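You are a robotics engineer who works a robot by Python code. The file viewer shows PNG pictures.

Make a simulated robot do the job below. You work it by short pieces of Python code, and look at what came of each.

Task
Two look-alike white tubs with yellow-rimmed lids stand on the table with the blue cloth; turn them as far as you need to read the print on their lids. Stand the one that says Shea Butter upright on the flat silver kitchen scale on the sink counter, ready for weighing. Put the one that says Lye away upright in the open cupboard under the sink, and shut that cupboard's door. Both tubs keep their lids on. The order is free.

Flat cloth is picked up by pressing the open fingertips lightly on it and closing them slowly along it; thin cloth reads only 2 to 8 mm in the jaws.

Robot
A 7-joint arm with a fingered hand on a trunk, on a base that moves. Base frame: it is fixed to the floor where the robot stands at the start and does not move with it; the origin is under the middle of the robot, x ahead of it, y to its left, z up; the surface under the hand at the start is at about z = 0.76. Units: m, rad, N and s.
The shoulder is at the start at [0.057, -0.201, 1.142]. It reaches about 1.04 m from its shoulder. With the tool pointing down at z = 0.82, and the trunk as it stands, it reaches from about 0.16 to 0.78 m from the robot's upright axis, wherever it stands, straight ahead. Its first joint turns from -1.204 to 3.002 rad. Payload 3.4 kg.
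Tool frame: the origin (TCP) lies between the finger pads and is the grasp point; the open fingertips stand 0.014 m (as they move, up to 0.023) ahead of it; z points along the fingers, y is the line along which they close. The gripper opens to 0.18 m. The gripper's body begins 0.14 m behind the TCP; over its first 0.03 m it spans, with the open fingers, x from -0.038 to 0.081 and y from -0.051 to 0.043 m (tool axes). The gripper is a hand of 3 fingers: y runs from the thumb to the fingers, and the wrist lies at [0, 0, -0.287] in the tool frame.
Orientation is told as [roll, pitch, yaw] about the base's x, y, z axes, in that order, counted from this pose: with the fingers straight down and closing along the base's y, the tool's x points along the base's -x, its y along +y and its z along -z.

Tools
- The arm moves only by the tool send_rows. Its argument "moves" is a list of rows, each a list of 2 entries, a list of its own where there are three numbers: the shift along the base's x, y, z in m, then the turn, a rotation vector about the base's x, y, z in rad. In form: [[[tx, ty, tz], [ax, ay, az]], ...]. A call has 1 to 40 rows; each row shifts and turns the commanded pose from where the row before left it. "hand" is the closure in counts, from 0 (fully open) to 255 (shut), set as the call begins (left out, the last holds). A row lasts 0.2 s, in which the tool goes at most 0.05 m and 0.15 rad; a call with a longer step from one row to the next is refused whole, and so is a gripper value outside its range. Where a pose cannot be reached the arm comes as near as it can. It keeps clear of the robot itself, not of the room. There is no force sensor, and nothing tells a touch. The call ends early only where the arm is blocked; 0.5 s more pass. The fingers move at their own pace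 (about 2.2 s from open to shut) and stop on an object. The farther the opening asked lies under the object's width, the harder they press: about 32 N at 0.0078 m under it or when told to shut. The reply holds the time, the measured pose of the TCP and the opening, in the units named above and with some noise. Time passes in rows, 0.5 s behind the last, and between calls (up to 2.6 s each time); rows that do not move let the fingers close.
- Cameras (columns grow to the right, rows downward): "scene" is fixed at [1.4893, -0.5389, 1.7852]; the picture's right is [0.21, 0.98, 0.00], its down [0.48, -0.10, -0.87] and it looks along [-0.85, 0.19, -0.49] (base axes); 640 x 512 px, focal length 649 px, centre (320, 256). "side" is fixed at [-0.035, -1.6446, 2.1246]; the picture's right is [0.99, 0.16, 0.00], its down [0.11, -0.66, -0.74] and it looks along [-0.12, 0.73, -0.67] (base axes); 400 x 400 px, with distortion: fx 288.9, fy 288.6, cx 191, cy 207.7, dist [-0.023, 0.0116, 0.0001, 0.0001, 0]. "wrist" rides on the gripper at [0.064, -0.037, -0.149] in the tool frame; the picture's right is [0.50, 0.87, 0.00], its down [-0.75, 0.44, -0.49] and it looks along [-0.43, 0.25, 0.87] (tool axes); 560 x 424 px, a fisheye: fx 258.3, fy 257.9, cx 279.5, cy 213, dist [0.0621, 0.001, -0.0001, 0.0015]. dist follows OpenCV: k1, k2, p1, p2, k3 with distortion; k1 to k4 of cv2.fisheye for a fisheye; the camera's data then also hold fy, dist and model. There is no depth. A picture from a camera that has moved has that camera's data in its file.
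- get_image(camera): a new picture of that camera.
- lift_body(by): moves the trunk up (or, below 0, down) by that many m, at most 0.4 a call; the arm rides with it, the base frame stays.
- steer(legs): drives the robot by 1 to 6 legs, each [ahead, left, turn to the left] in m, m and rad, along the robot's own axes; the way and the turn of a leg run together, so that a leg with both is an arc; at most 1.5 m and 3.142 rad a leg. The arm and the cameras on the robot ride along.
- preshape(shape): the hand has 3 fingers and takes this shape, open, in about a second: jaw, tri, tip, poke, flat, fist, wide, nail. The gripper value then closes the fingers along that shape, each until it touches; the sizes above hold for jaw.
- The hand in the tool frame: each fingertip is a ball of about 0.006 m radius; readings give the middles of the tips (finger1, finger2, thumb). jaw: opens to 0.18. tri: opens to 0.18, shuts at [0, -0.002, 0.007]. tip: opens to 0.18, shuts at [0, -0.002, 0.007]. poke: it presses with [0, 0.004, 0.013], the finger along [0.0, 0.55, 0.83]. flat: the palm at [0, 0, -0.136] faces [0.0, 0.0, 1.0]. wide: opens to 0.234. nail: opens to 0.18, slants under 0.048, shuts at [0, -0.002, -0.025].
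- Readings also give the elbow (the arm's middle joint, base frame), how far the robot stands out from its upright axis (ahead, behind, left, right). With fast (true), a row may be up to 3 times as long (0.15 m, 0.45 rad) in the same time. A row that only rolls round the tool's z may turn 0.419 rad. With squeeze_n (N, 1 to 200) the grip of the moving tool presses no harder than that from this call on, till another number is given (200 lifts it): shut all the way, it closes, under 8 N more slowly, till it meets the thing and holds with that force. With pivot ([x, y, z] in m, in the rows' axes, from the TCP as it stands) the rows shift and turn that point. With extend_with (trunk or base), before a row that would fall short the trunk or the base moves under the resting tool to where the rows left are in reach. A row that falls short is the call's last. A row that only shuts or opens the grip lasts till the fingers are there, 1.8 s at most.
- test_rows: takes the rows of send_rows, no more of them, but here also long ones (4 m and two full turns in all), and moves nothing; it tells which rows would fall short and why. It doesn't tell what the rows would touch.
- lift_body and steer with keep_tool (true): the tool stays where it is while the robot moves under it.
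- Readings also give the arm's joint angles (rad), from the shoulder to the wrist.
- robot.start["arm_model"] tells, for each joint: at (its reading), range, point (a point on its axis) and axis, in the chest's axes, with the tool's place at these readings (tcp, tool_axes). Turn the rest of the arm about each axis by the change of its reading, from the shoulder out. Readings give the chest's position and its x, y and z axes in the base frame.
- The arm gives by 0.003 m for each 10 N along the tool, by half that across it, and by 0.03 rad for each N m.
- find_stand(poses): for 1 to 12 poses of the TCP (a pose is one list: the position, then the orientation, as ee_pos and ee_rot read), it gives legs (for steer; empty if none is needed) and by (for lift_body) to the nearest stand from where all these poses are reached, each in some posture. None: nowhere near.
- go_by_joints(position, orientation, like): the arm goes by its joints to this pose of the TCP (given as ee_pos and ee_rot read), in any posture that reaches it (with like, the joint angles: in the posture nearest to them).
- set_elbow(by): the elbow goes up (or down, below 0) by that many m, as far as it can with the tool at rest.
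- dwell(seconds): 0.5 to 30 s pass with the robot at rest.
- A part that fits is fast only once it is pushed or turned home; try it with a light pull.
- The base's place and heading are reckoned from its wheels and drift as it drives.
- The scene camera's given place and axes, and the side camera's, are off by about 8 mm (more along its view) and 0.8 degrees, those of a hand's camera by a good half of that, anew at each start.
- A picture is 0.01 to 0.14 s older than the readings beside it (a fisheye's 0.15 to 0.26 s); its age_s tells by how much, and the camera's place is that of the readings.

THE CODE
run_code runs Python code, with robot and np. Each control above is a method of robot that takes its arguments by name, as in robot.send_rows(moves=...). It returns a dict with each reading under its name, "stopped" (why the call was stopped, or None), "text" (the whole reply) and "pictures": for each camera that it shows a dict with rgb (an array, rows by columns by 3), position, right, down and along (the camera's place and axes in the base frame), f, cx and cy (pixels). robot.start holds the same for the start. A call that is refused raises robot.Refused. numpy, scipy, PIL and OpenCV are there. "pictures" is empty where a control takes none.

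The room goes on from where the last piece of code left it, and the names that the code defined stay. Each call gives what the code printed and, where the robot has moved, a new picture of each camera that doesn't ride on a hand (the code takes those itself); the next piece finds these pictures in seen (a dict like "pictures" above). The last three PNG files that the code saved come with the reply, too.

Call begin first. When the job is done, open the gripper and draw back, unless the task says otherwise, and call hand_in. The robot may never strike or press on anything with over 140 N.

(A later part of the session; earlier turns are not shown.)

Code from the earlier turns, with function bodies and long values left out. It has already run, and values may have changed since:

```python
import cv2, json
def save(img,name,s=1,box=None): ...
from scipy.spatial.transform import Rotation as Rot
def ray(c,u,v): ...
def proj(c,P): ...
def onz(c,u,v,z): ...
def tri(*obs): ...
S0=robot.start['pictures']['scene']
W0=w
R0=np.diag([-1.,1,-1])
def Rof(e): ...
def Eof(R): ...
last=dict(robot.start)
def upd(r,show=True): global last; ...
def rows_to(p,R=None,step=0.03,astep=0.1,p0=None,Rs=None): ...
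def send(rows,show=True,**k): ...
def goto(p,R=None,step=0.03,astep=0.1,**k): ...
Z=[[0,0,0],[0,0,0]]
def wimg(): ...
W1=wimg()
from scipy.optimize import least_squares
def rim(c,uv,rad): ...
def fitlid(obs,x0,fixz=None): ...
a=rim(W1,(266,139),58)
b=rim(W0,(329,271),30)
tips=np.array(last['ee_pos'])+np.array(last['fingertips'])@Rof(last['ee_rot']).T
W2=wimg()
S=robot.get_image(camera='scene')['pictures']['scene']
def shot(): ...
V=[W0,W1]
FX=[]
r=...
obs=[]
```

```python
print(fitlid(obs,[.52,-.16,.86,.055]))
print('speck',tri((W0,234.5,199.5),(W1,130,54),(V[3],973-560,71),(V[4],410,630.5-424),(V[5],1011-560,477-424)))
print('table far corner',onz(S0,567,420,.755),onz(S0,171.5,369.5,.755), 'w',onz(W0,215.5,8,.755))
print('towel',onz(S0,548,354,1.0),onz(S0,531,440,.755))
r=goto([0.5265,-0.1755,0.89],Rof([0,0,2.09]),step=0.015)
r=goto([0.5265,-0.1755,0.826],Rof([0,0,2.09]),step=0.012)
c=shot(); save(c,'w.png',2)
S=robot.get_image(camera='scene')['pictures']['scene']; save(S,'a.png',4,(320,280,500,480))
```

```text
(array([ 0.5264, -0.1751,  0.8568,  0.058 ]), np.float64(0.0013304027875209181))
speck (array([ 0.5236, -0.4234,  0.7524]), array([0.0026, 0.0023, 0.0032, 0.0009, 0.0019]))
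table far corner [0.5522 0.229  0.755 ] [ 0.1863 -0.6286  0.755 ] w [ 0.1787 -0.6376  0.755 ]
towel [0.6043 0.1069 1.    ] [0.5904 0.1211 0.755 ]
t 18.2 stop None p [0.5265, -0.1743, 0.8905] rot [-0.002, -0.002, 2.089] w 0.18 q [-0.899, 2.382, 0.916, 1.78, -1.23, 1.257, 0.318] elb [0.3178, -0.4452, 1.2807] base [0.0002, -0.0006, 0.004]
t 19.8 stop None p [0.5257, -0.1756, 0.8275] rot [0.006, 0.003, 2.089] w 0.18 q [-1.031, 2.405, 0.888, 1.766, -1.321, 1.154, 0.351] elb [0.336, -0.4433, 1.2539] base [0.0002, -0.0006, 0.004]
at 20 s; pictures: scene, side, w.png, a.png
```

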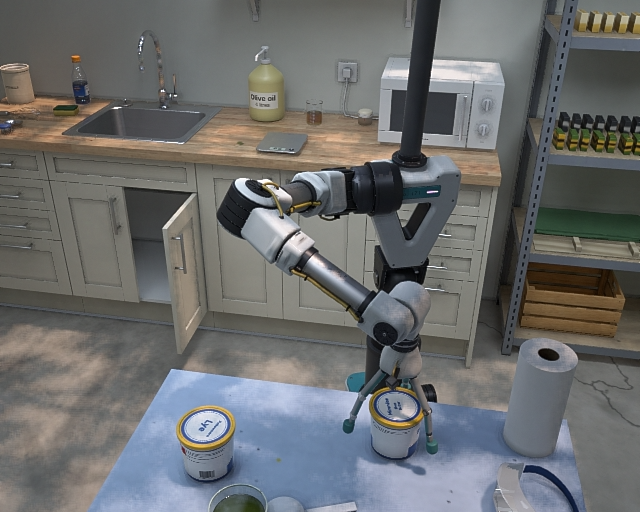

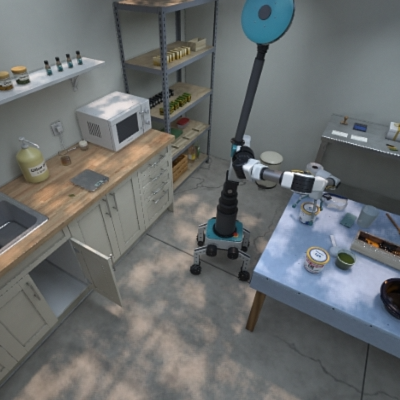

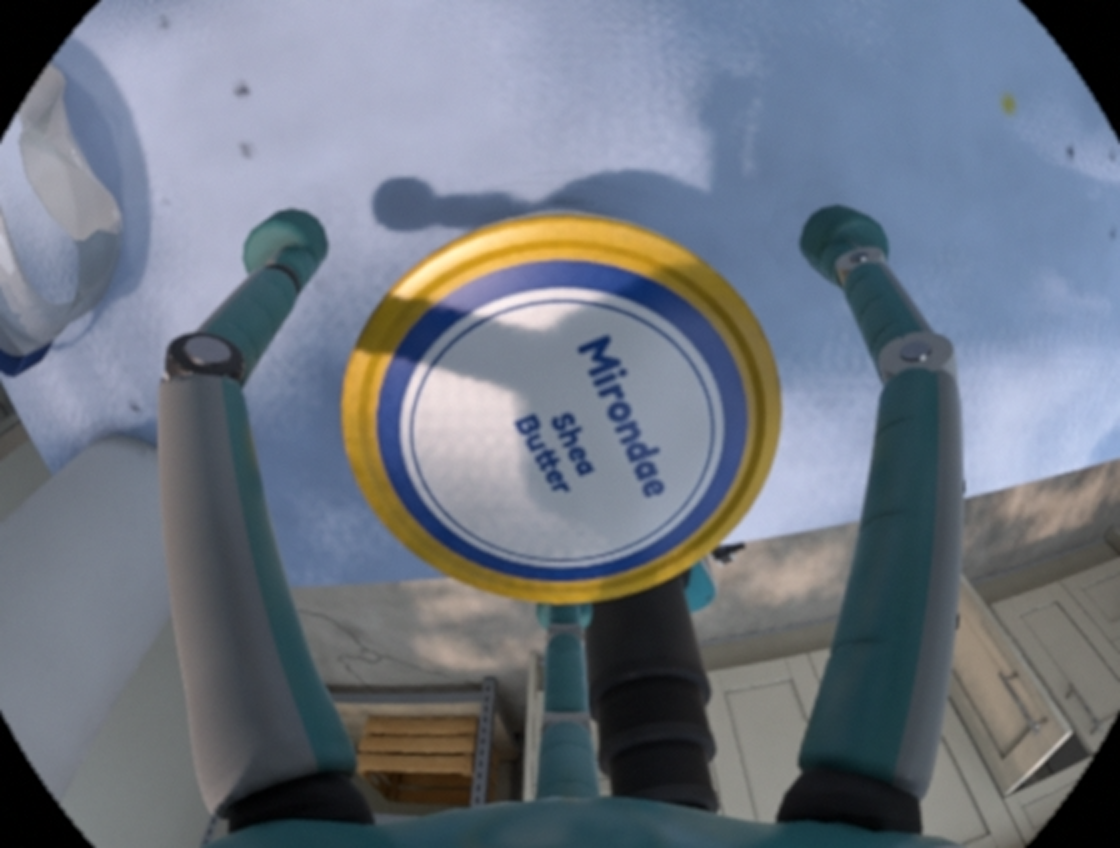

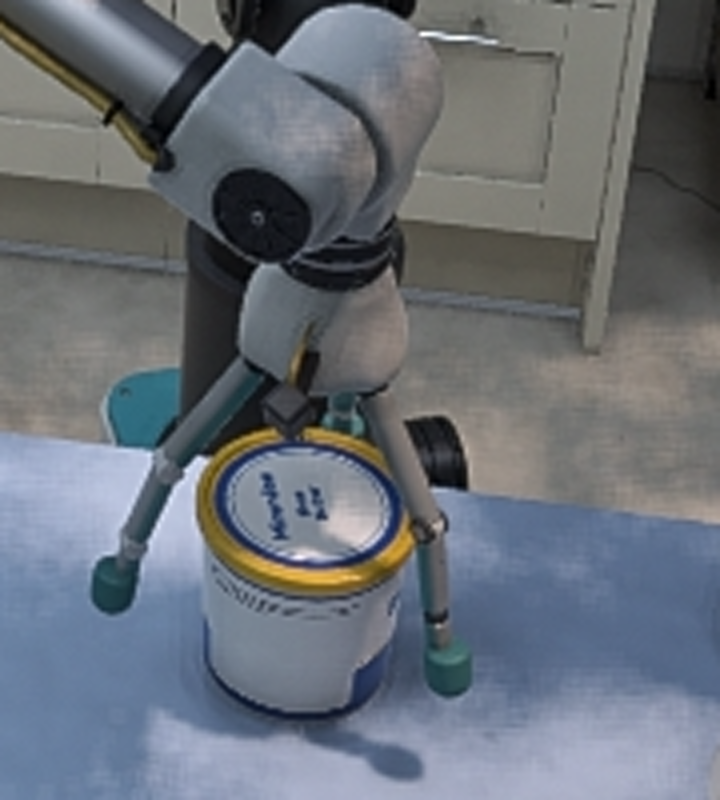

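```python
r=send([Z]*3,hand=80)
r=send([Z]*8,hand=255,squeeze_n=22); print(r['text'])
c=shot(); save(c,'w.png',2); G0=c
S=robot.get_image(camera='scene')['pictures']['scene']; save(S,'a.png',4,(320,280,500,480))
```

```text
t 22.0 stop None p [0.5257, -0.1755, 0.8274] rot [0.006, 0.001, 2.091] w 0.1246 q [-1.031, 2.405, 0.888, 1.766, -1.321, 1.154, 0.349] elb [0.336, -0.4433, 1.2539] base [0.0001, -0.0006, 0.004]
t 24.9 stop None p [0.5247, -0.1755, 0.8254] rot [0.008, 0.002, 2.09] w 0.0954 q [-1.031, 2.407, 0.888, 1.765, -1.321, 1.154, 0.349] elb [0.3384, -0.4409, 1.255] base [0.0001, -0.0006, 0.004]
t: 24.9
ee_pos: [0.5247, -0.1755, 0.8254]
ee_rot: [0.008, 0.002, 2.09]
gripper_width: 0.0954
shape: jaw
fingertips: [[0.0474, 0.0284, 0.0081], [-0.0475, 0.0268, 0.0066], [0.0, -0.055, 0.007]]
joint angles: [-1.031, 2.407, 0.888, 1.765, -1.321, 1.154, 0.349]
elbow: [0.3384, -0.4409, 1.255]
joints allow a turn about the tool's z of: [2.793, -3.316]
trunk travel left (down, up): [-0.258, 0.284]
robot x, y, heading: [0.0001, -0.0006, 0.004]
stands out: [0.634, 0.255, 0.238, 0.532]
chest position: [0.0392, -0.0051, 1.1514]
chest axes: [[0.993, 0.0005, -0.1178], [0.0, 1.0, 0.0042], [0.1178, -0.0041, 0.993]]
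at 25 s; pictures: scene, side, w.png, a.png
```

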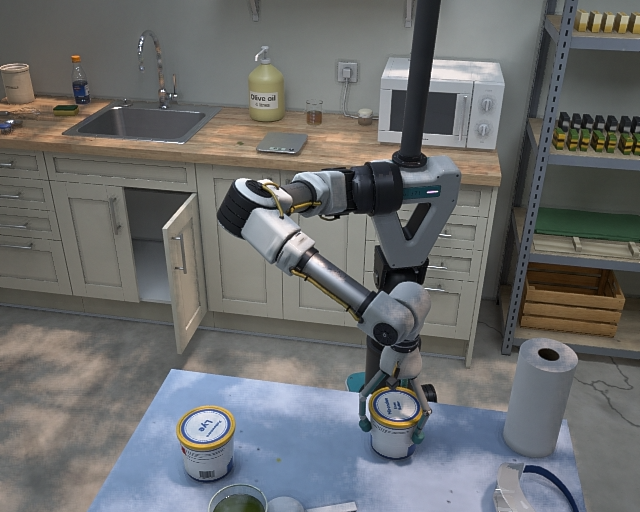

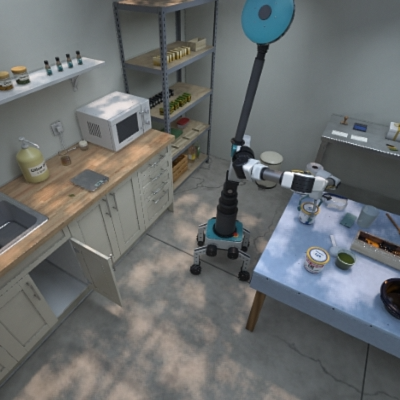

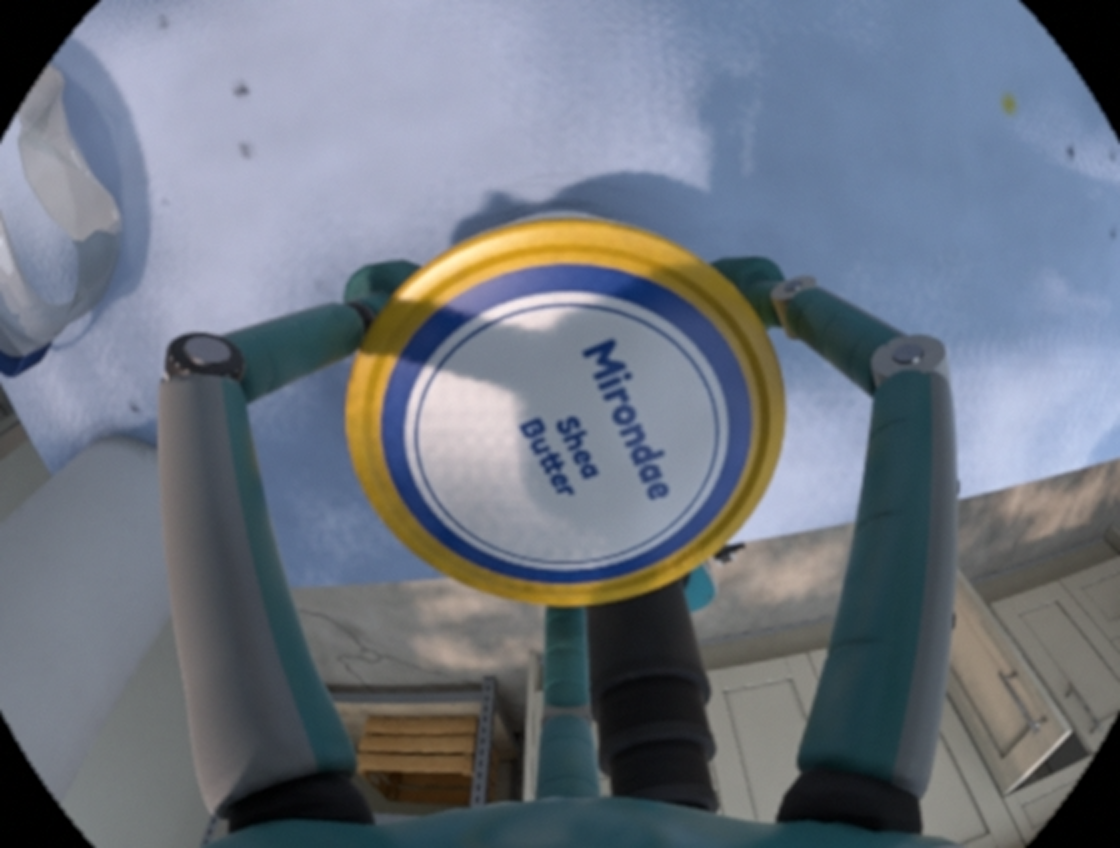

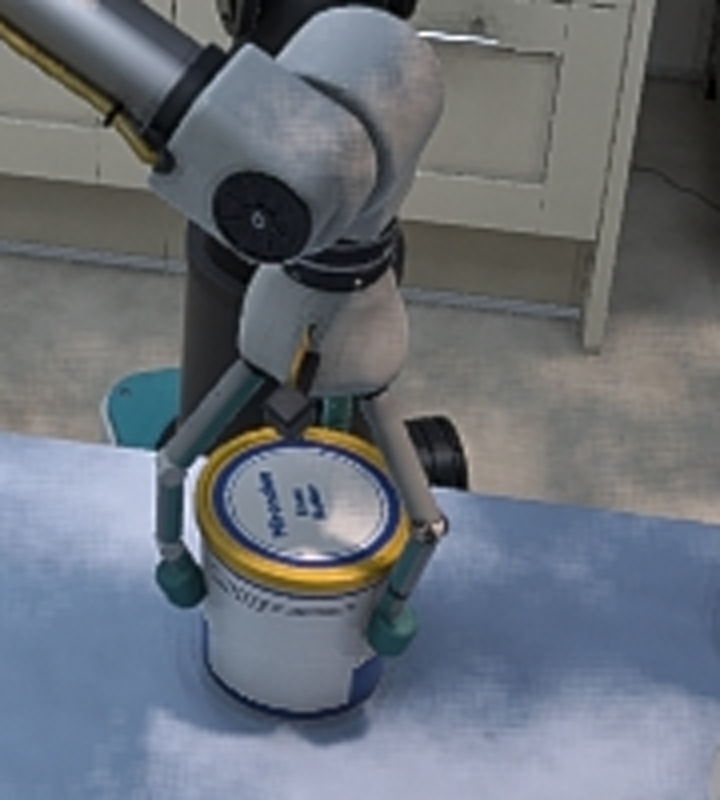

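```python
r=send([[[0,0,0.006],[0,0,0]]]*6)
c=shot()
def lid_in_tool(c,r=0.058):
    ctr=proj(c,c['tcp']+c['R']@np.array([0,0,-0.03]))[0]
    pts=rim(c,ctr,135)
    rays=[ray(c,u,v) for u,v in pts]
    rays=[(c['R'].T@(o-c['tcp']),c['R'].T@d) for o,d in rays]
    def res(x):
        n=np.array([x[3],x[4],1]);n/=np.linalg.norm(n)
        return [np.linalg.norm(o+d*((x[:3]-o)@n)/(d@n)-x[:3])-r for o,d in rays]
    s=least_squares(res,[0,0,-0.03,0,0]); return s.x,np.std(s.fun)
print(lid_in_tool(G0),lid_in_tool(c))
save(c,'w.png',1)
S=robot.get_image(camera='scene')['pictures']['scene']; save(S,'a.png',4,(320,280,500,480))
```

```text
t 27.1 stop None p [0.5258, -0.1749, 0.863] rot [0.005, 0.002, 2.093] w 0.0953 q [-0.969, 2.388, 0.92, 1.777, -1.281, 1.223, 0.337] elb [0.3301, -0.4464, 1.2654] base [0.0001, -0.0006, 0.004]
(array([ 0.0026, -0.0007, -0.0366, -0.026 ,  0.0283]), np.float64(0.0005282023161044912)) (array([ 0.0033,  0.0008, -0.036 , -0.0262,  0.021 ]), np.float64(0.0005077632477843539))
at 28 s; pictures: scene, side, w.png, a.png
```

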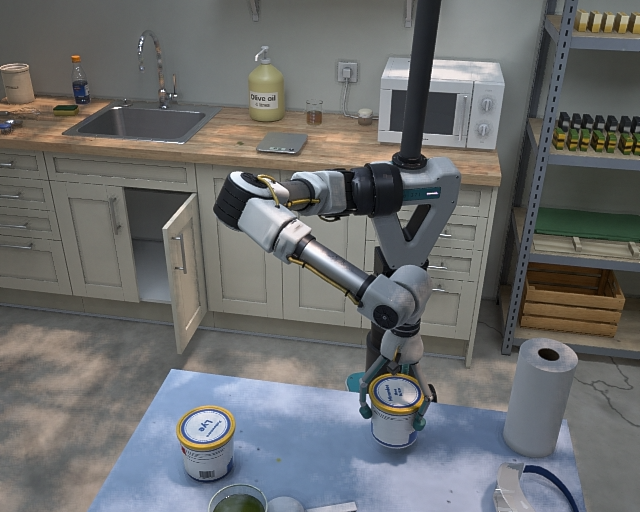

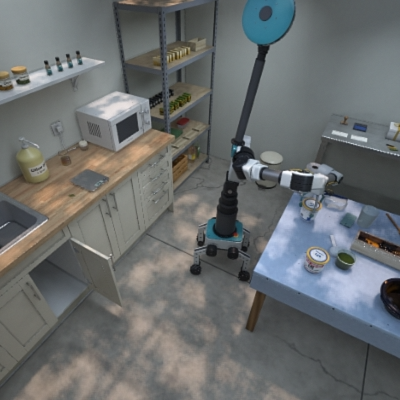

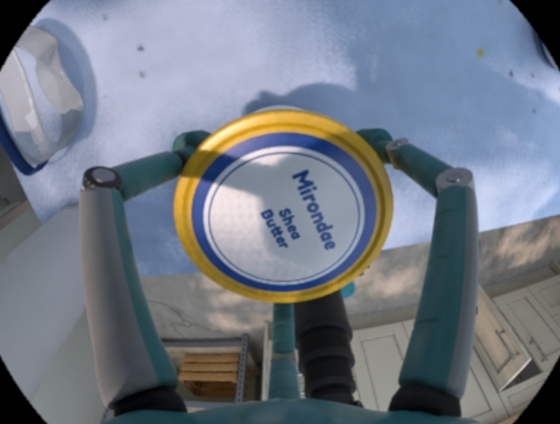

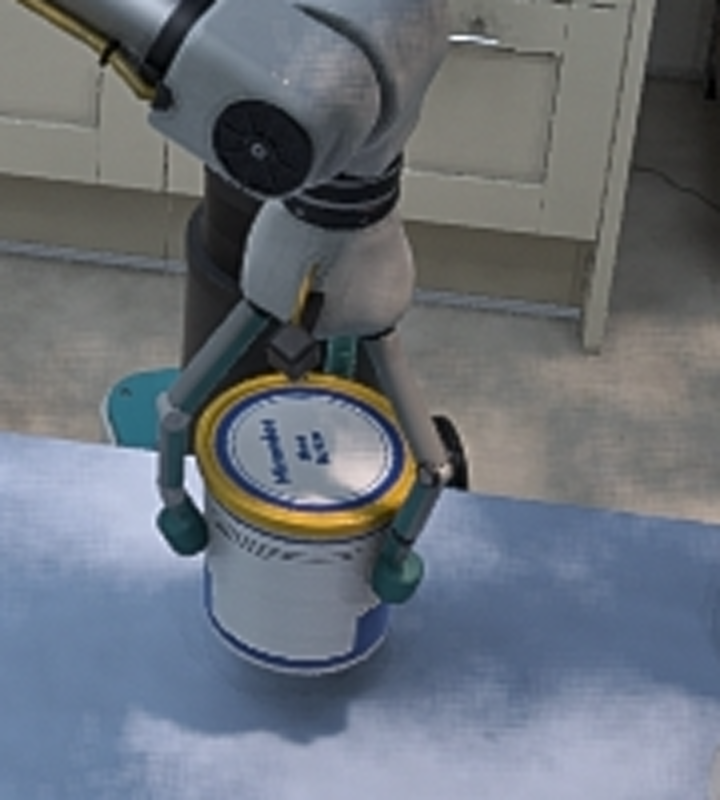

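```python
r=goto([0.526,-0.175,0.98],Rof([0,0,2.09]),step=0.02)
r=goto([0.46,-0.20,1.07],Rof([0,0,2.09]),step=0.02)
print(r['text'])
c=shot(); print(lid_in_tool(c)); save(c,'w.png',2); save(V[4],'a.png',2)
```

```text
t 29.2 stop None p [0.5255, -0.1746, 0.9798] rot [0.003, 0.0, 2.093] w 0.0953 q [-0.78, 2.381, 0.976, 1.735, -1.126, 1.415, 0.276] elb [0.3, -0.4497, 1.3147] base [0.0001, -0.0006, 0.004]
t 31.2 stop None p [0.4608, -0.2004, 1.0712] rot [-0.001, -0.002, 2.082] w 0.0954 q [-0.588, 2.262, 1.021, 1.843, -1.04, 1.593, 0.311] elb [0.2403, -0.4813, 1.3378] base [0.0001, -0.0006, 0.004]
t: 31.2
ee_pos: [0.4608, -0.2004, 1.0712]
ee_rot: [-0.001, -0.002, 2.082]
gripper_width: 0.0954
shape: jaw
fingertips: [[0.0469, 0.0278, 0.0074], [-0.0467, 0.0284, 0.0072], [0.0002, -0.0539, 0.0074]]
joint angles: [-0.588, 2.262, 1.021, 1.843, -1.04, 1.593, 0.311]
elbow: [0.2403, -0.4813, 1.3378]
joints allow a turn about the tool's z of: [2.967, -3.316]
trunk travel left (down, up): [-0.255, 0.287]
robot x, y, heading: [0.0001, -0.0006, 0.004]
stands out: [0.557, 0.255, 0.238, 0.571]
chest position: [0.0404, -0.0053, 1.147]
chest axes: [[0.9923, 0.0006, -0.1236], [0.0, 1.0, 0.0049], [0.1236, -0.0048, 0.9923]]
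(array([ 0.0024,  0.0011, -0.0364, -0.0316,  0.0028]), np.float64(0.00045097923102515995))
at 32 s; pictures: scene, side, w.png, a.png
```

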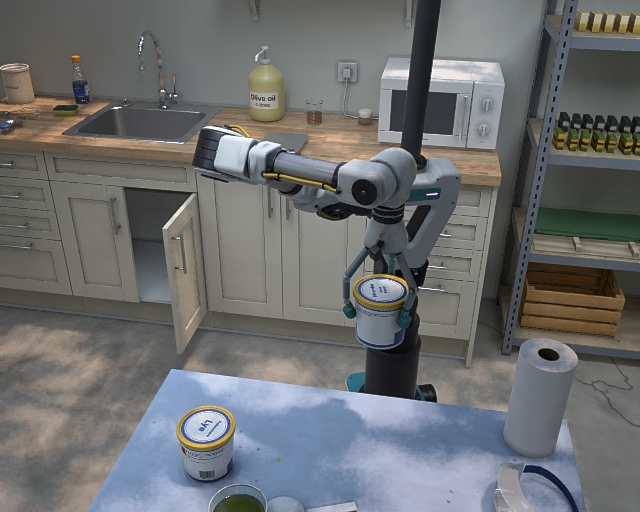

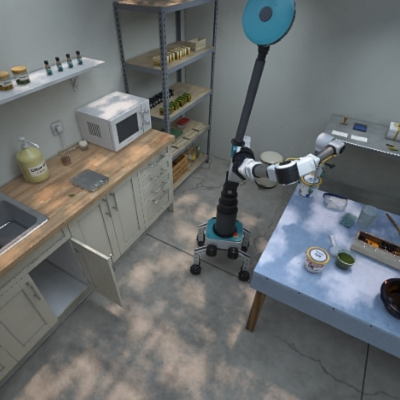

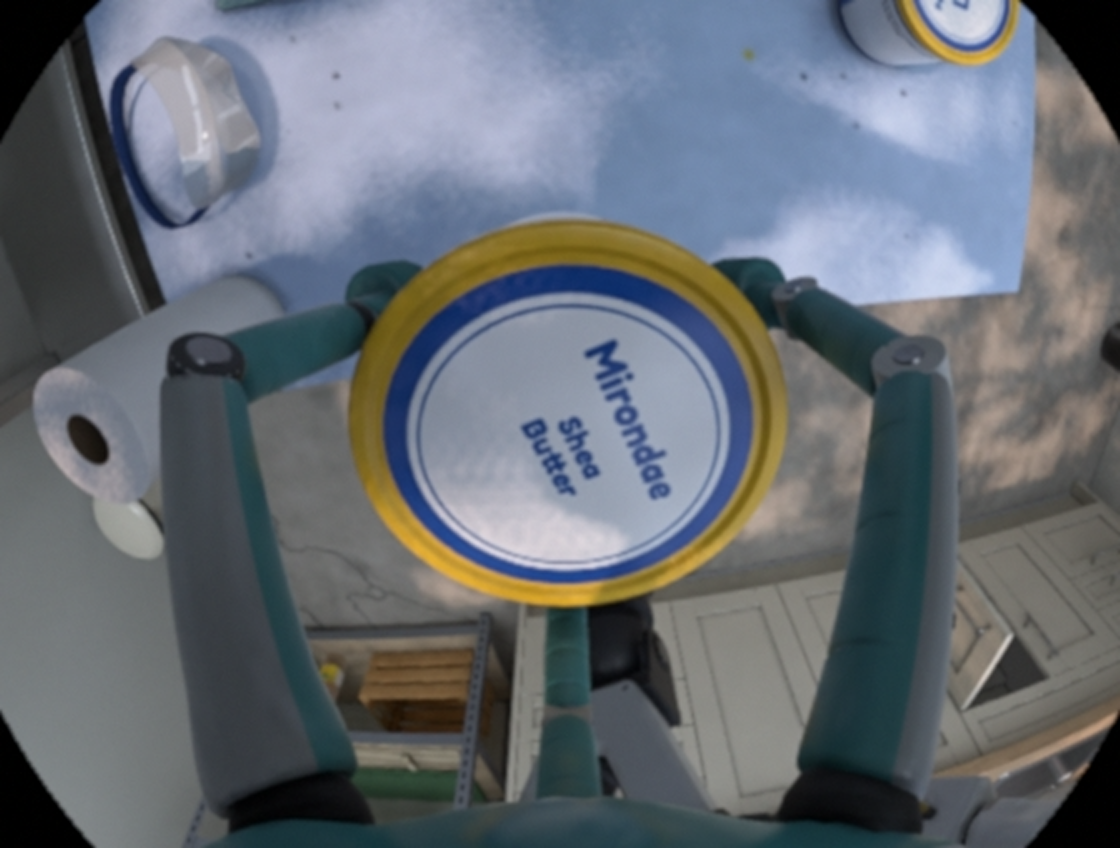

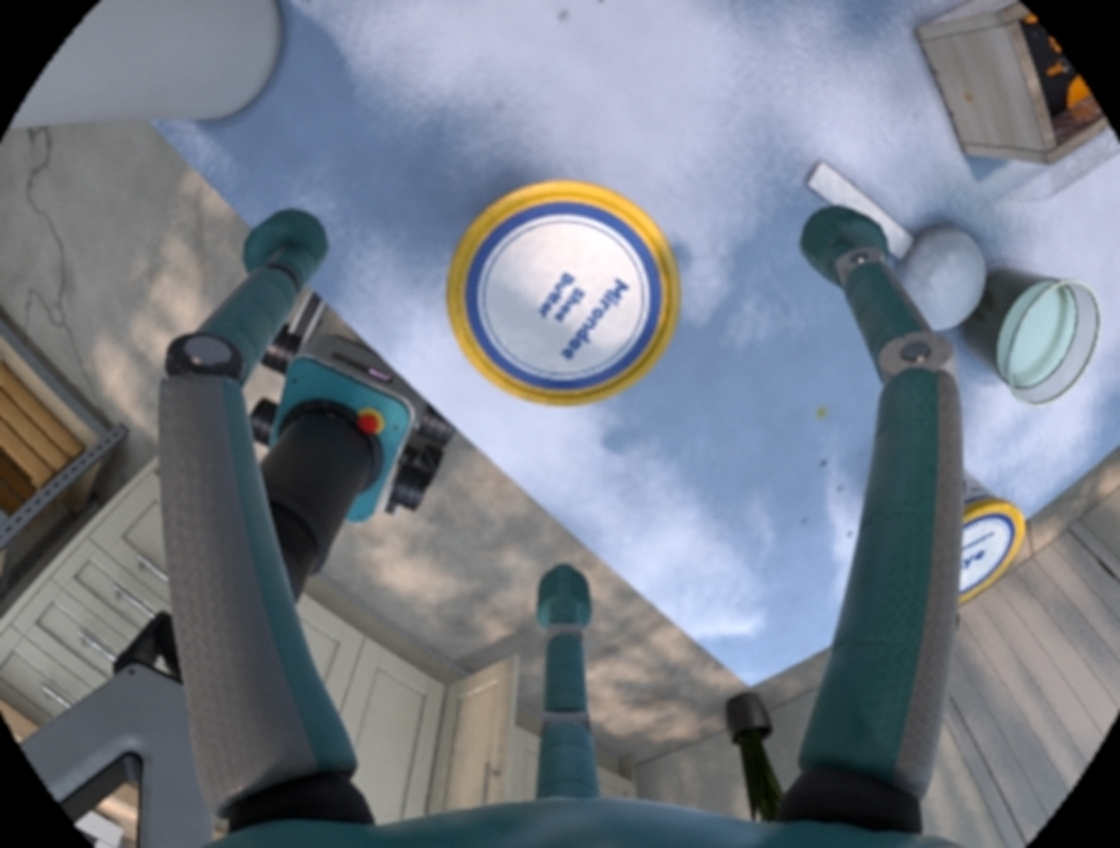

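```python
r=upd(robot.steer(legs=[[0,0,-2.99]])); print(r['text'])
c=shot(); print(lid_in_tool(c)); save(c,'w.png',2)
```

```text
t 39.0 stop None p [-0.4781, 0.147, 1.0701] rot [0.001, -0.004, -0.947] w 0.0948 q [-0.588, 2.262, 1.021, 1.843, -1.04, 1.593, 0.311] elb [-0.2961, 0.4475, 1.3367] base [-0.0007, 0.001, -3.031]
t: 39.0
ee_pos: [-0.4781, 0.147, 1.0701]
ee_rot: [0.001, -0.004, -0.947]
gripper_width: 0.0948
shape: jaw
fingertips: [[0.0476, 0.029, 0.0067], [-0.0467, 0.0284, 0.0072], [0.0002, -0.0539, 0.0074]]
joint angles: [-0.588, 2.262, 1.021, 1.843, -1.04, 1.593, 0.311]
elbow: [-0.2961, 0.4475, 1.3367]
trunk travel left (down, up): [-0.253, 0.289]
robot x, y, heading: [-0.0007, 0.001, -3.031]
stands out: [0.557, 0.286, 0.265, 0.571]
chest position: [-0.0403, 0.0017, 1.1474]
chest axes: [[-0.986, -0.112, -0.1235], [0.1123, -0.9937, 0.0052], [-0.1233, -0.0087, 0.9923]]
(array([ 0.0033,  0.    , -0.0363, -0.0233,  0.018 ]), np.float64(0.0004719353322176307))
at 39 s; pictures: scene, side, w.png
```

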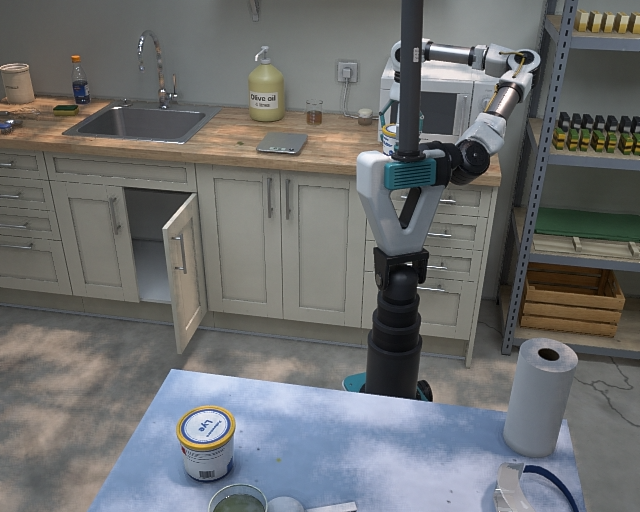

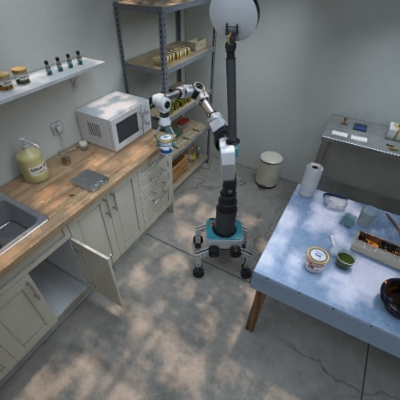

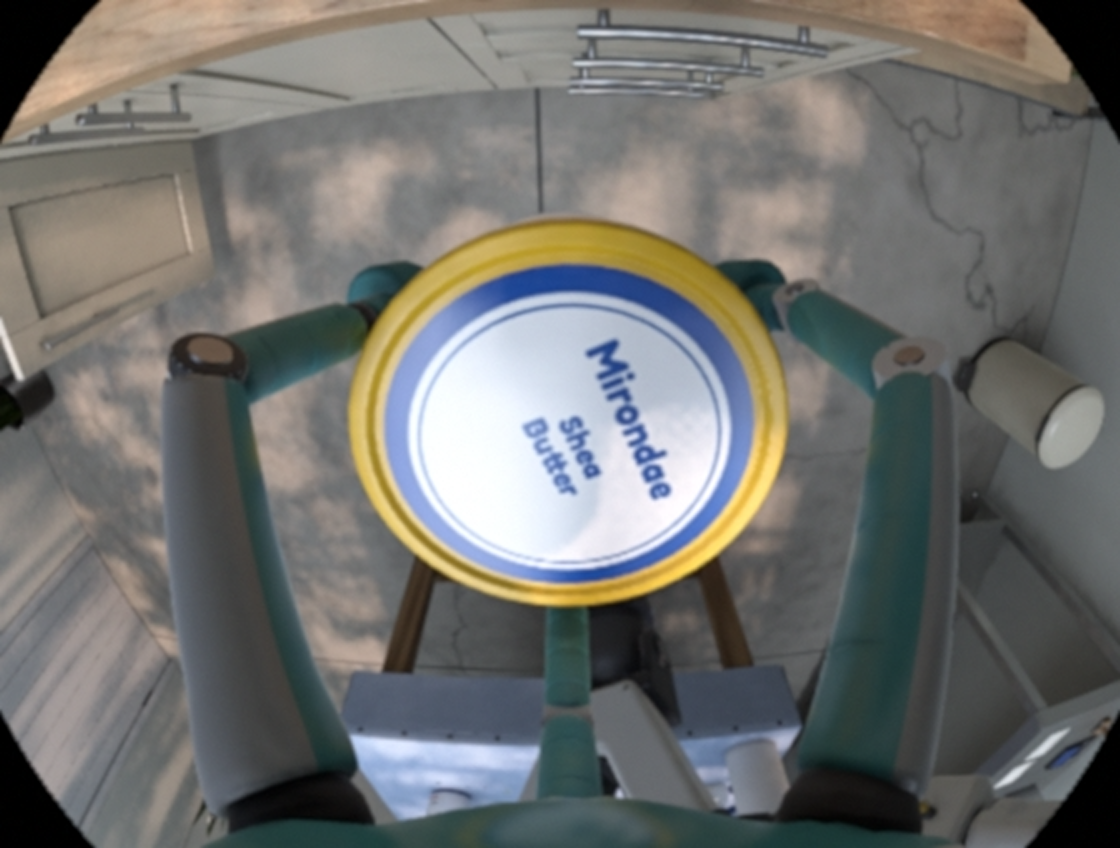

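```python
def drive(x,y,**k):
    bx,by,h=last['robot x, y, heading']; d=np.array([x-bx,y-by])
    leg=[float(d@[np.cos(h),np.sin(h)]),float(d@[-np.sin(h),np.cos(h)]),0]
    print('leg',leg); return upd(robot.steer(legs=[leg],**k))
def turnto(h,**k):
    d=(h-last['robot x, y, heading'][2]+np.pi)%(2*np.pi)-np.pi
    return upd(robot.steer(legs=[[0,0,float(d)]],**k))
r=drive(-0.37,-0.17); print(r['text'])
c=shot(); print(lid_in_tool(c)); save(c,'w.png',2); K1=c
```

```text
leg [0.3860345806363811, 0.12871131478193132, 0]
t 42.7 stop None p [-0.8433, -0.0284, 1.0722] rot [-0.002, -0.001, -0.944] w 0.0948 q [-0.588, 2.264, 1.021, 1.843, -1.038, 1.595, 0.311] elb [-0.659, 0.2775, 1.3367] base [-0.3651, -0.1713, -3.024]
t: 42.7
ee_pos: [-0.8433, -0.0284, 1.0722]
ee_rot: [-0.002, -0.001, -0.944]
gripper_width: 0.0948
shape: jaw
fingertips: [[0.0476, 0.029, 0.0067], [-0.0458, 0.0279, 0.0073], [-0.0003, -0.0531, 0.0067]]
joint angles: [-0.588, 2.264, 1.021, 1.843, -1.038, 1.595, 0.311]
elbow: [-0.659, 0.2775, 1.3367]
trunk travel left (down, up): [-0.253, 0.289]
robot x, y, heading: [-0.3651, -0.1713, -3.024]
stands out: [0.557, 0.274, 0.265, 0.57]
chest position: [-0.404, -0.1712, 1.1473]
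chest axes: [[-0.9855, -0.1163, -0.1238], [0.1166, -0.9932, 0.0046], [-0.1235, -0.0099, 0.9923]]
(array([ 0.0048,  0.0021, -0.0379, -0.0289,  0.0221]), np.float64(0.00038770596016140293))
at 43 s; pictures: scene, side, w.png
```

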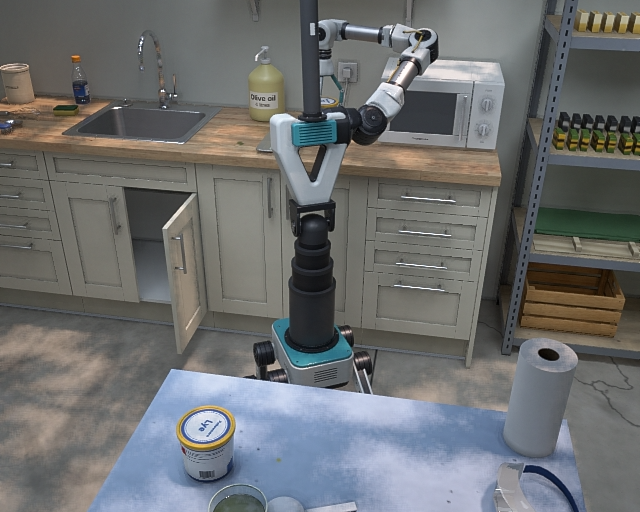

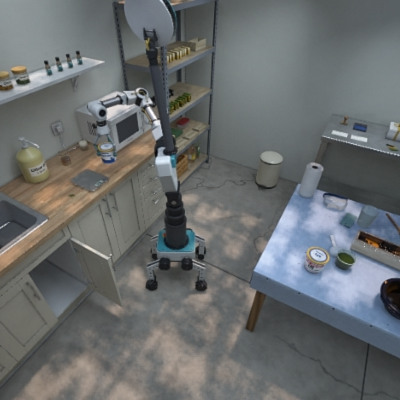

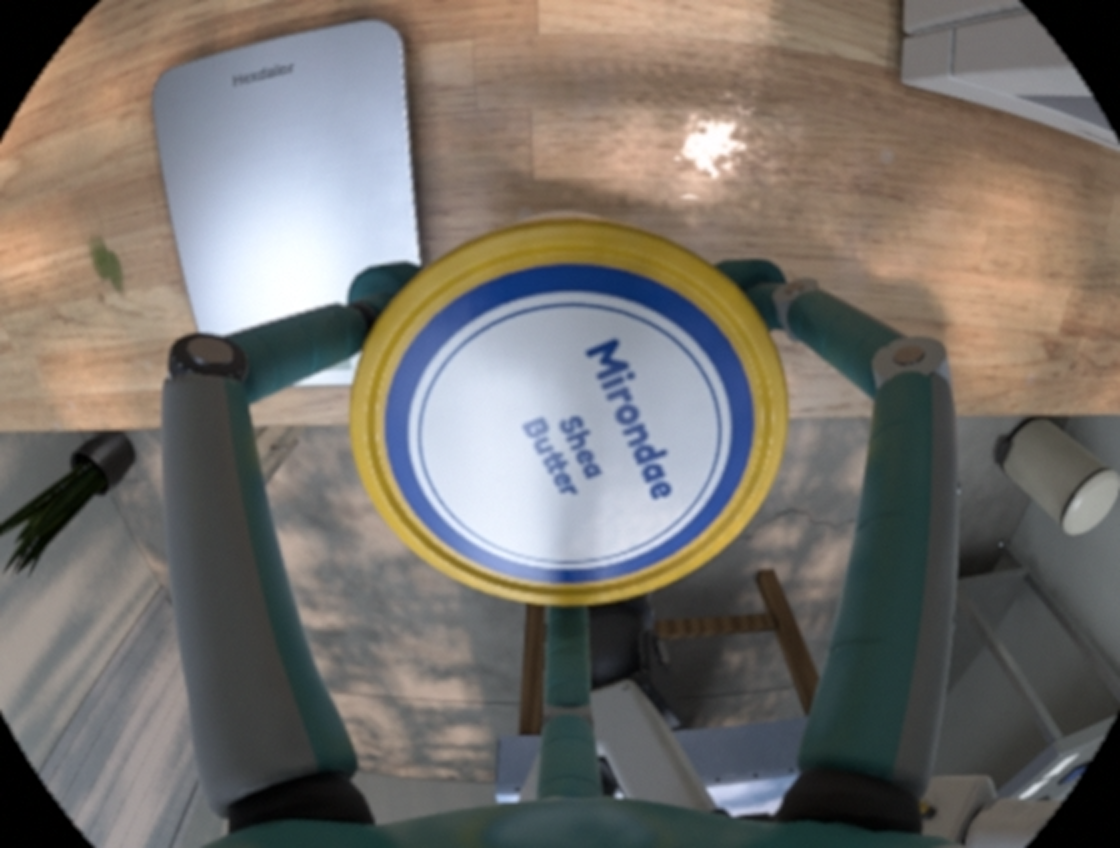

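```python
A=np.array([-0.92,0.392,0]);L=np.array([-0.392,-0.92,0]);UP=np.array([0,0,1.])
Rk=Rof([0,0,-0.944])
p=np.array(last['ee_pos'])
goto(p-0.08*A+0.15*L,Rk,step=0.025); K2=shot()
goto(p+0.02*A+0.30*L,Rk,step=0.025); K3=shot()
save(K2,'a.png',2);save(K3,'b.png',2)
```

```text
t 46.1 stop None p [-0.8304, -0.1775, 1.0711] rot [-0.004, -0.001, -0.944] w 0.0949 q [-0.965, 2.566, 1.494, 1.738, -1.138, 1.689, 0.661] elb [-0.7641, 0.1694, 1.3048] base [-0.3652, -0.1712, -3.024]
t 47.4 stop None p [-0.8308, -0.1772, 1.0707] rot [-0.002, -0.001, -0.944] w 0.0949 q [-0.965, 2.566, 1.492, 1.737, -1.138, 1.689, 0.66] elb [-0.7641, 0.1694, 1.3048] base [-0.3652, -0.1711, -3.024]
at 48 s; pictures: scene, side, a.png, b.png
```

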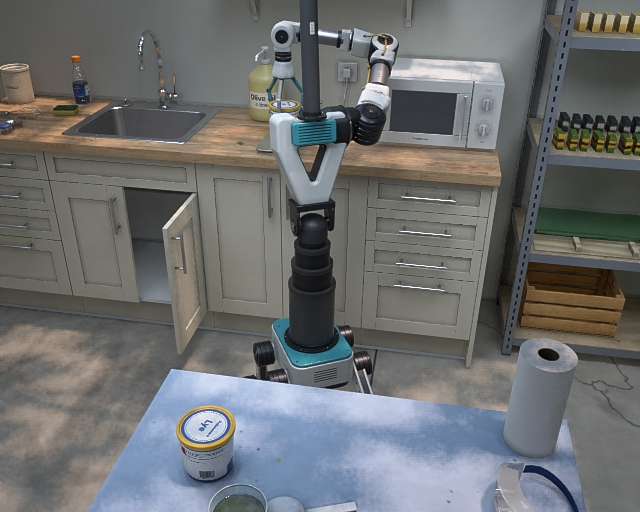

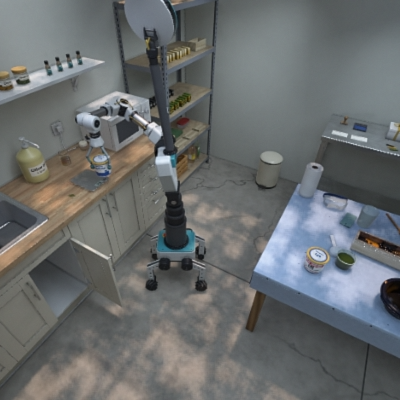

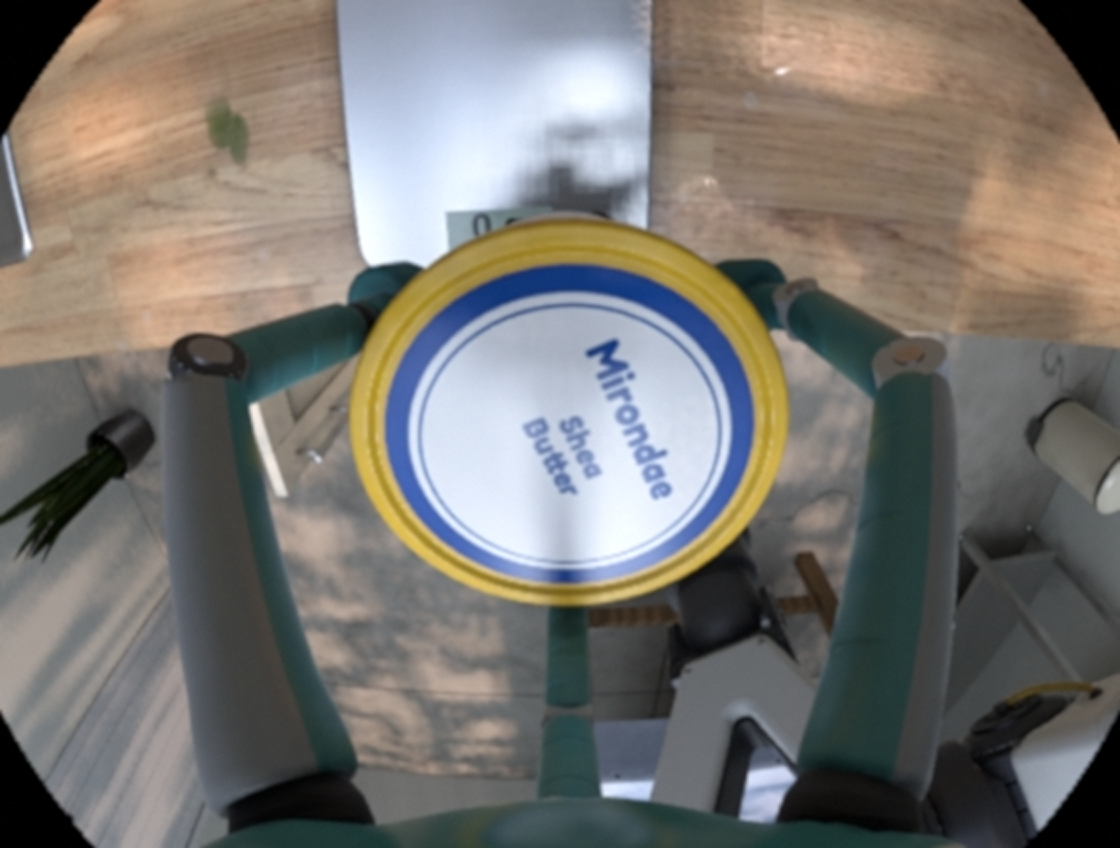

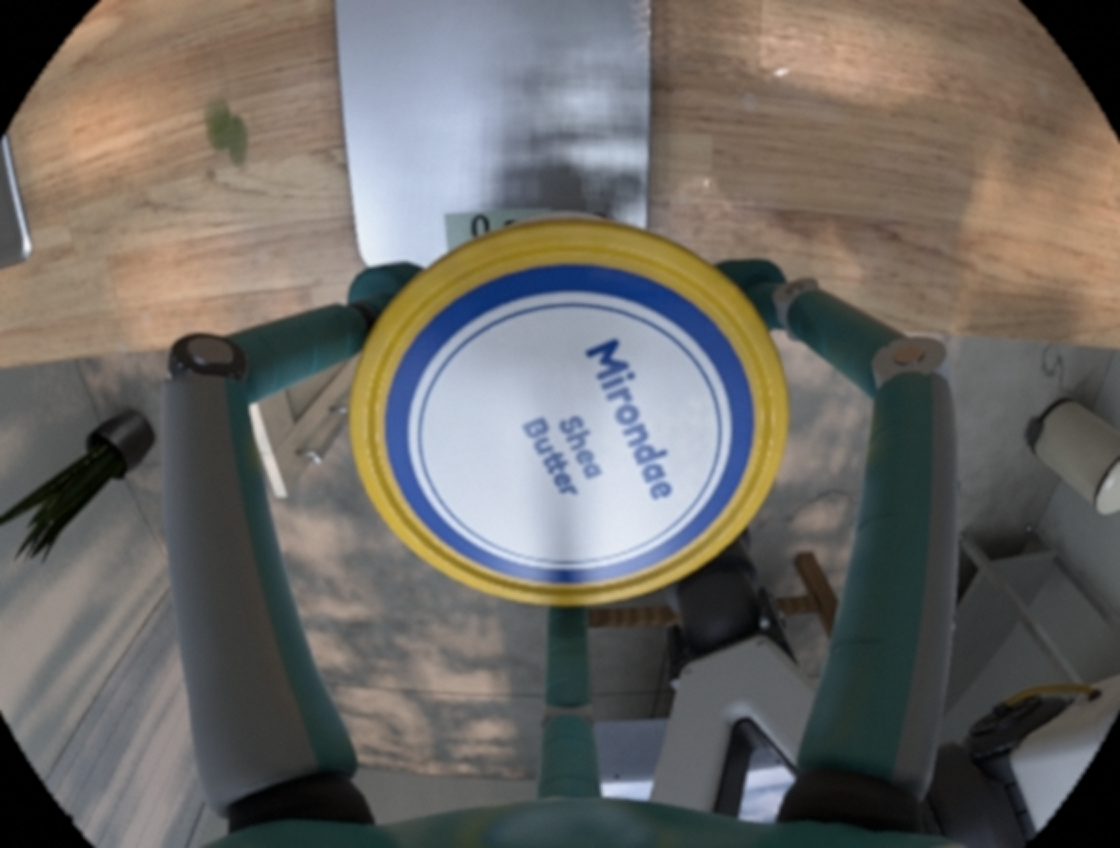

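```python
print(last['text'])
print('leaf',tri((K1,53.5,132),(K2,114,65)))
print('dot',tri((K1,443.5,78.5),(K2,375,49.5)))
for z in (0.90,0.91,0.92):
    pts=[onz(K1,*uv,z) for uv in ((76,50),(100,165),(203,25),(210,128),(100,30),(180,10),(160,192),(132,37))]+[onz(K2,*uv,z) for uv in ((169,5),(180,125),(326,5),(324,110),(224,106))]
    print(z,np.array([[q@A,q@L] for q in pts]).T)
tgt=0.875*A+0.54*L+1.05*UP
print(tgt)
print(robot.test_rows(moves=rows_to(tgt,Rk))['text'])
```

```text
t: 47.9
ee_pos: [-0.8306, -0.1754, 1.0692]
ee_rot: [-0.002, -0.001, -0.944]
gripper_width: 0.0949
shape: jaw
fingertips: [[0.0476, 0.029, 0.0067], [-0.0458, 0.0279, 0.0073], [-0.0003, -0.0531, 0.0067]]
joint angles: [-0.965, 2.564, 1.492, 1.738, -1.14, 1.689, 0.658]
elbow: [-0.7694, 0.1665, 1.3034]
trunk travel left (down, up): [-0.253, 0.289]
robot x, y, heading: [-0.3652, -0.1711, -3.024]
stands out: [0.574, 0.274, 0.266, 0.46]
chest position: [-0.4031, -0.1736, 1.1487]
chest axes: [[-0.9858, -0.1161, -0.1213], [0.1166, -0.9932, 0.0035], [-0.1209, -0.0107, 0.9926]]
leaf (array([-1.0136, -0.3207,  0.9049]), array([0.0006, 0.0006]))
dot (array([-0.9474, -0.2353,  1.5478]), array([0.0492, 0.0492]))
0.9 [[0.9115 0.7447 0.9076 0.7823 0.928  0.9297 0.6963 0.9083 0.8678 0.7188
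  0.8554 0.7307 0.7383]
 [0.6219 0.6207 0.4402 0.4418 0.5785 0.4669 0.5289 0.5322 0.6132 0.6139
  0.4334 0.4339 0.5546]]
0.91 [[0.9093 0.7477 0.9054 0.7841 0.9252 0.9269 0.7008 0.9062 0.8648 0.7204
  0.8527 0.7319 0.7392]
 [0.6135 0.6124 0.4375 0.4391 0.5715 0.4634 0.5234 0.5266 0.6092 0.61
  0.4351 0.4355 0.5524]]
0.92 [[0.907  0.7507 0.9033 0.7859 0.9224 0.9241 0.7053 0.904  0.8617 0.722
  0.85   0.7331 0.7402]
 [0.6051 0.604  0.4348 0.4363 0.5644 0.4598 0.5179 0.5211 0.6053 0.606
  0.4368 0.4372 0.5503]]
[-1.0167 -0.1538  1.05  ]
would fall short: row 2, 3, 4, 5, 6, 7 (row 2: joint 2 at its end (1 is at the shoulder); short by 0.025 m and 0.017 rad; another posture of the arm reaches the last pose; with extend_with the robot looks for a place from which the rows are in reach)
fingertips at the last pose, as now bent (base frame): [[-1.021, -0.099, 1.044], [-0.968, -0.175, 1.044], [-1.06, -0.185, 1.044]]
at 48 s; pictures: scene, side
```

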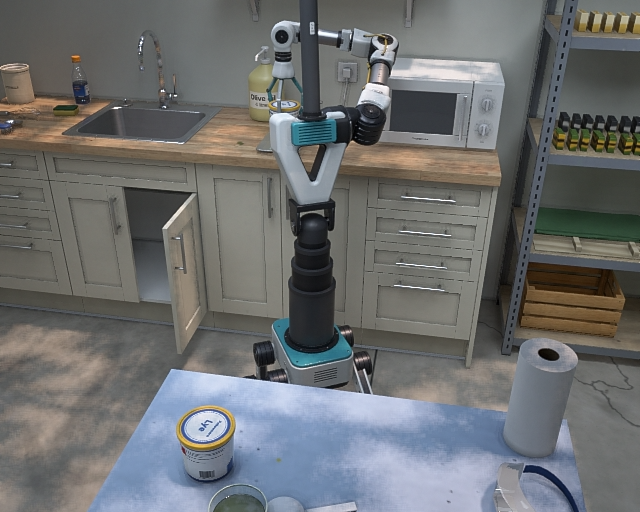

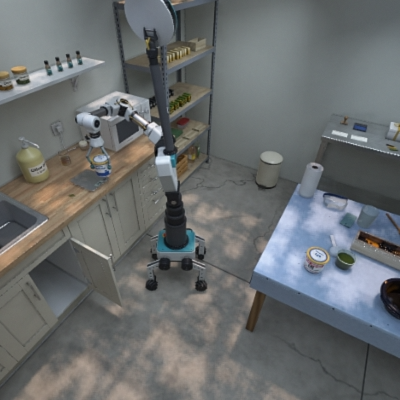

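```python
b=np.array(last['robot x, y, heading'][:2]+[0])+0.13*L
r=drive(b[0],b[1],keep_tool=True)
K4=shot()
print(robot.test_rows(moves=rows_to(0.83*A+0.52*L+1.07*UP,Rk)+[[[0,0,-0.04],[0,0,0]]]*2)['text'])
goto(0.80*A+0.39*L+1.07*UP,Rk,step=0.025); K5=shot()
goto(0.78*A+0.52*L+1.13*UP,Rk,step=0.025); K6=shot()
save(K4,'a.png',2);save(K5,'b.png',2);save(K6,'c.png',2)
```

```text
leg [0.06463975824253751, 0.11279531574647196, 0]
t 51.2 stop None p [-0.8294, -0.1765, 1.0699] rot [-0.002, -0.001, -0.944] w 0.0945 q [-0.918, 2.229, 1.52, 2.004, -1.117, 1.768, 0.618] elb [-0.7495, 0.159, 1.2797] base [-0.4128, -0.2932, -3.023]
every row is in reach
fingertips at the last pose, as now bent (base frame): [[-0.971, -0.099, 0.984], [-0.917, -0.174, 0.984], [-1.01, -0.185, 0.984]]
t 53.5 stop None p [-0.8867, -0.0446, 1.0698] rot [-0.002, -0.003, -0.944] w 0.0945 q [-0.689, 1.998, 1.196, 1.848, -1.192, 1.803, 0.18] elb [-0.6702, 0.2215, 1.264] base [-0.4128, -0.2929, -3.023]
t 55.8 stop None p [-0.9226, -0.1733, 1.1313] rot [-0.002, -0.001, -0.944] w 0.0949 q [-0.703, 2.363, 1.246, 1.632, -1.044, 1.761, 0.307] elb [-0.7426, 0.123, 1.3362] base [-0.4129, -0.2929, -3.023]
at 56 s; pictures: scene, side, a.png, b.png, c.png
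```

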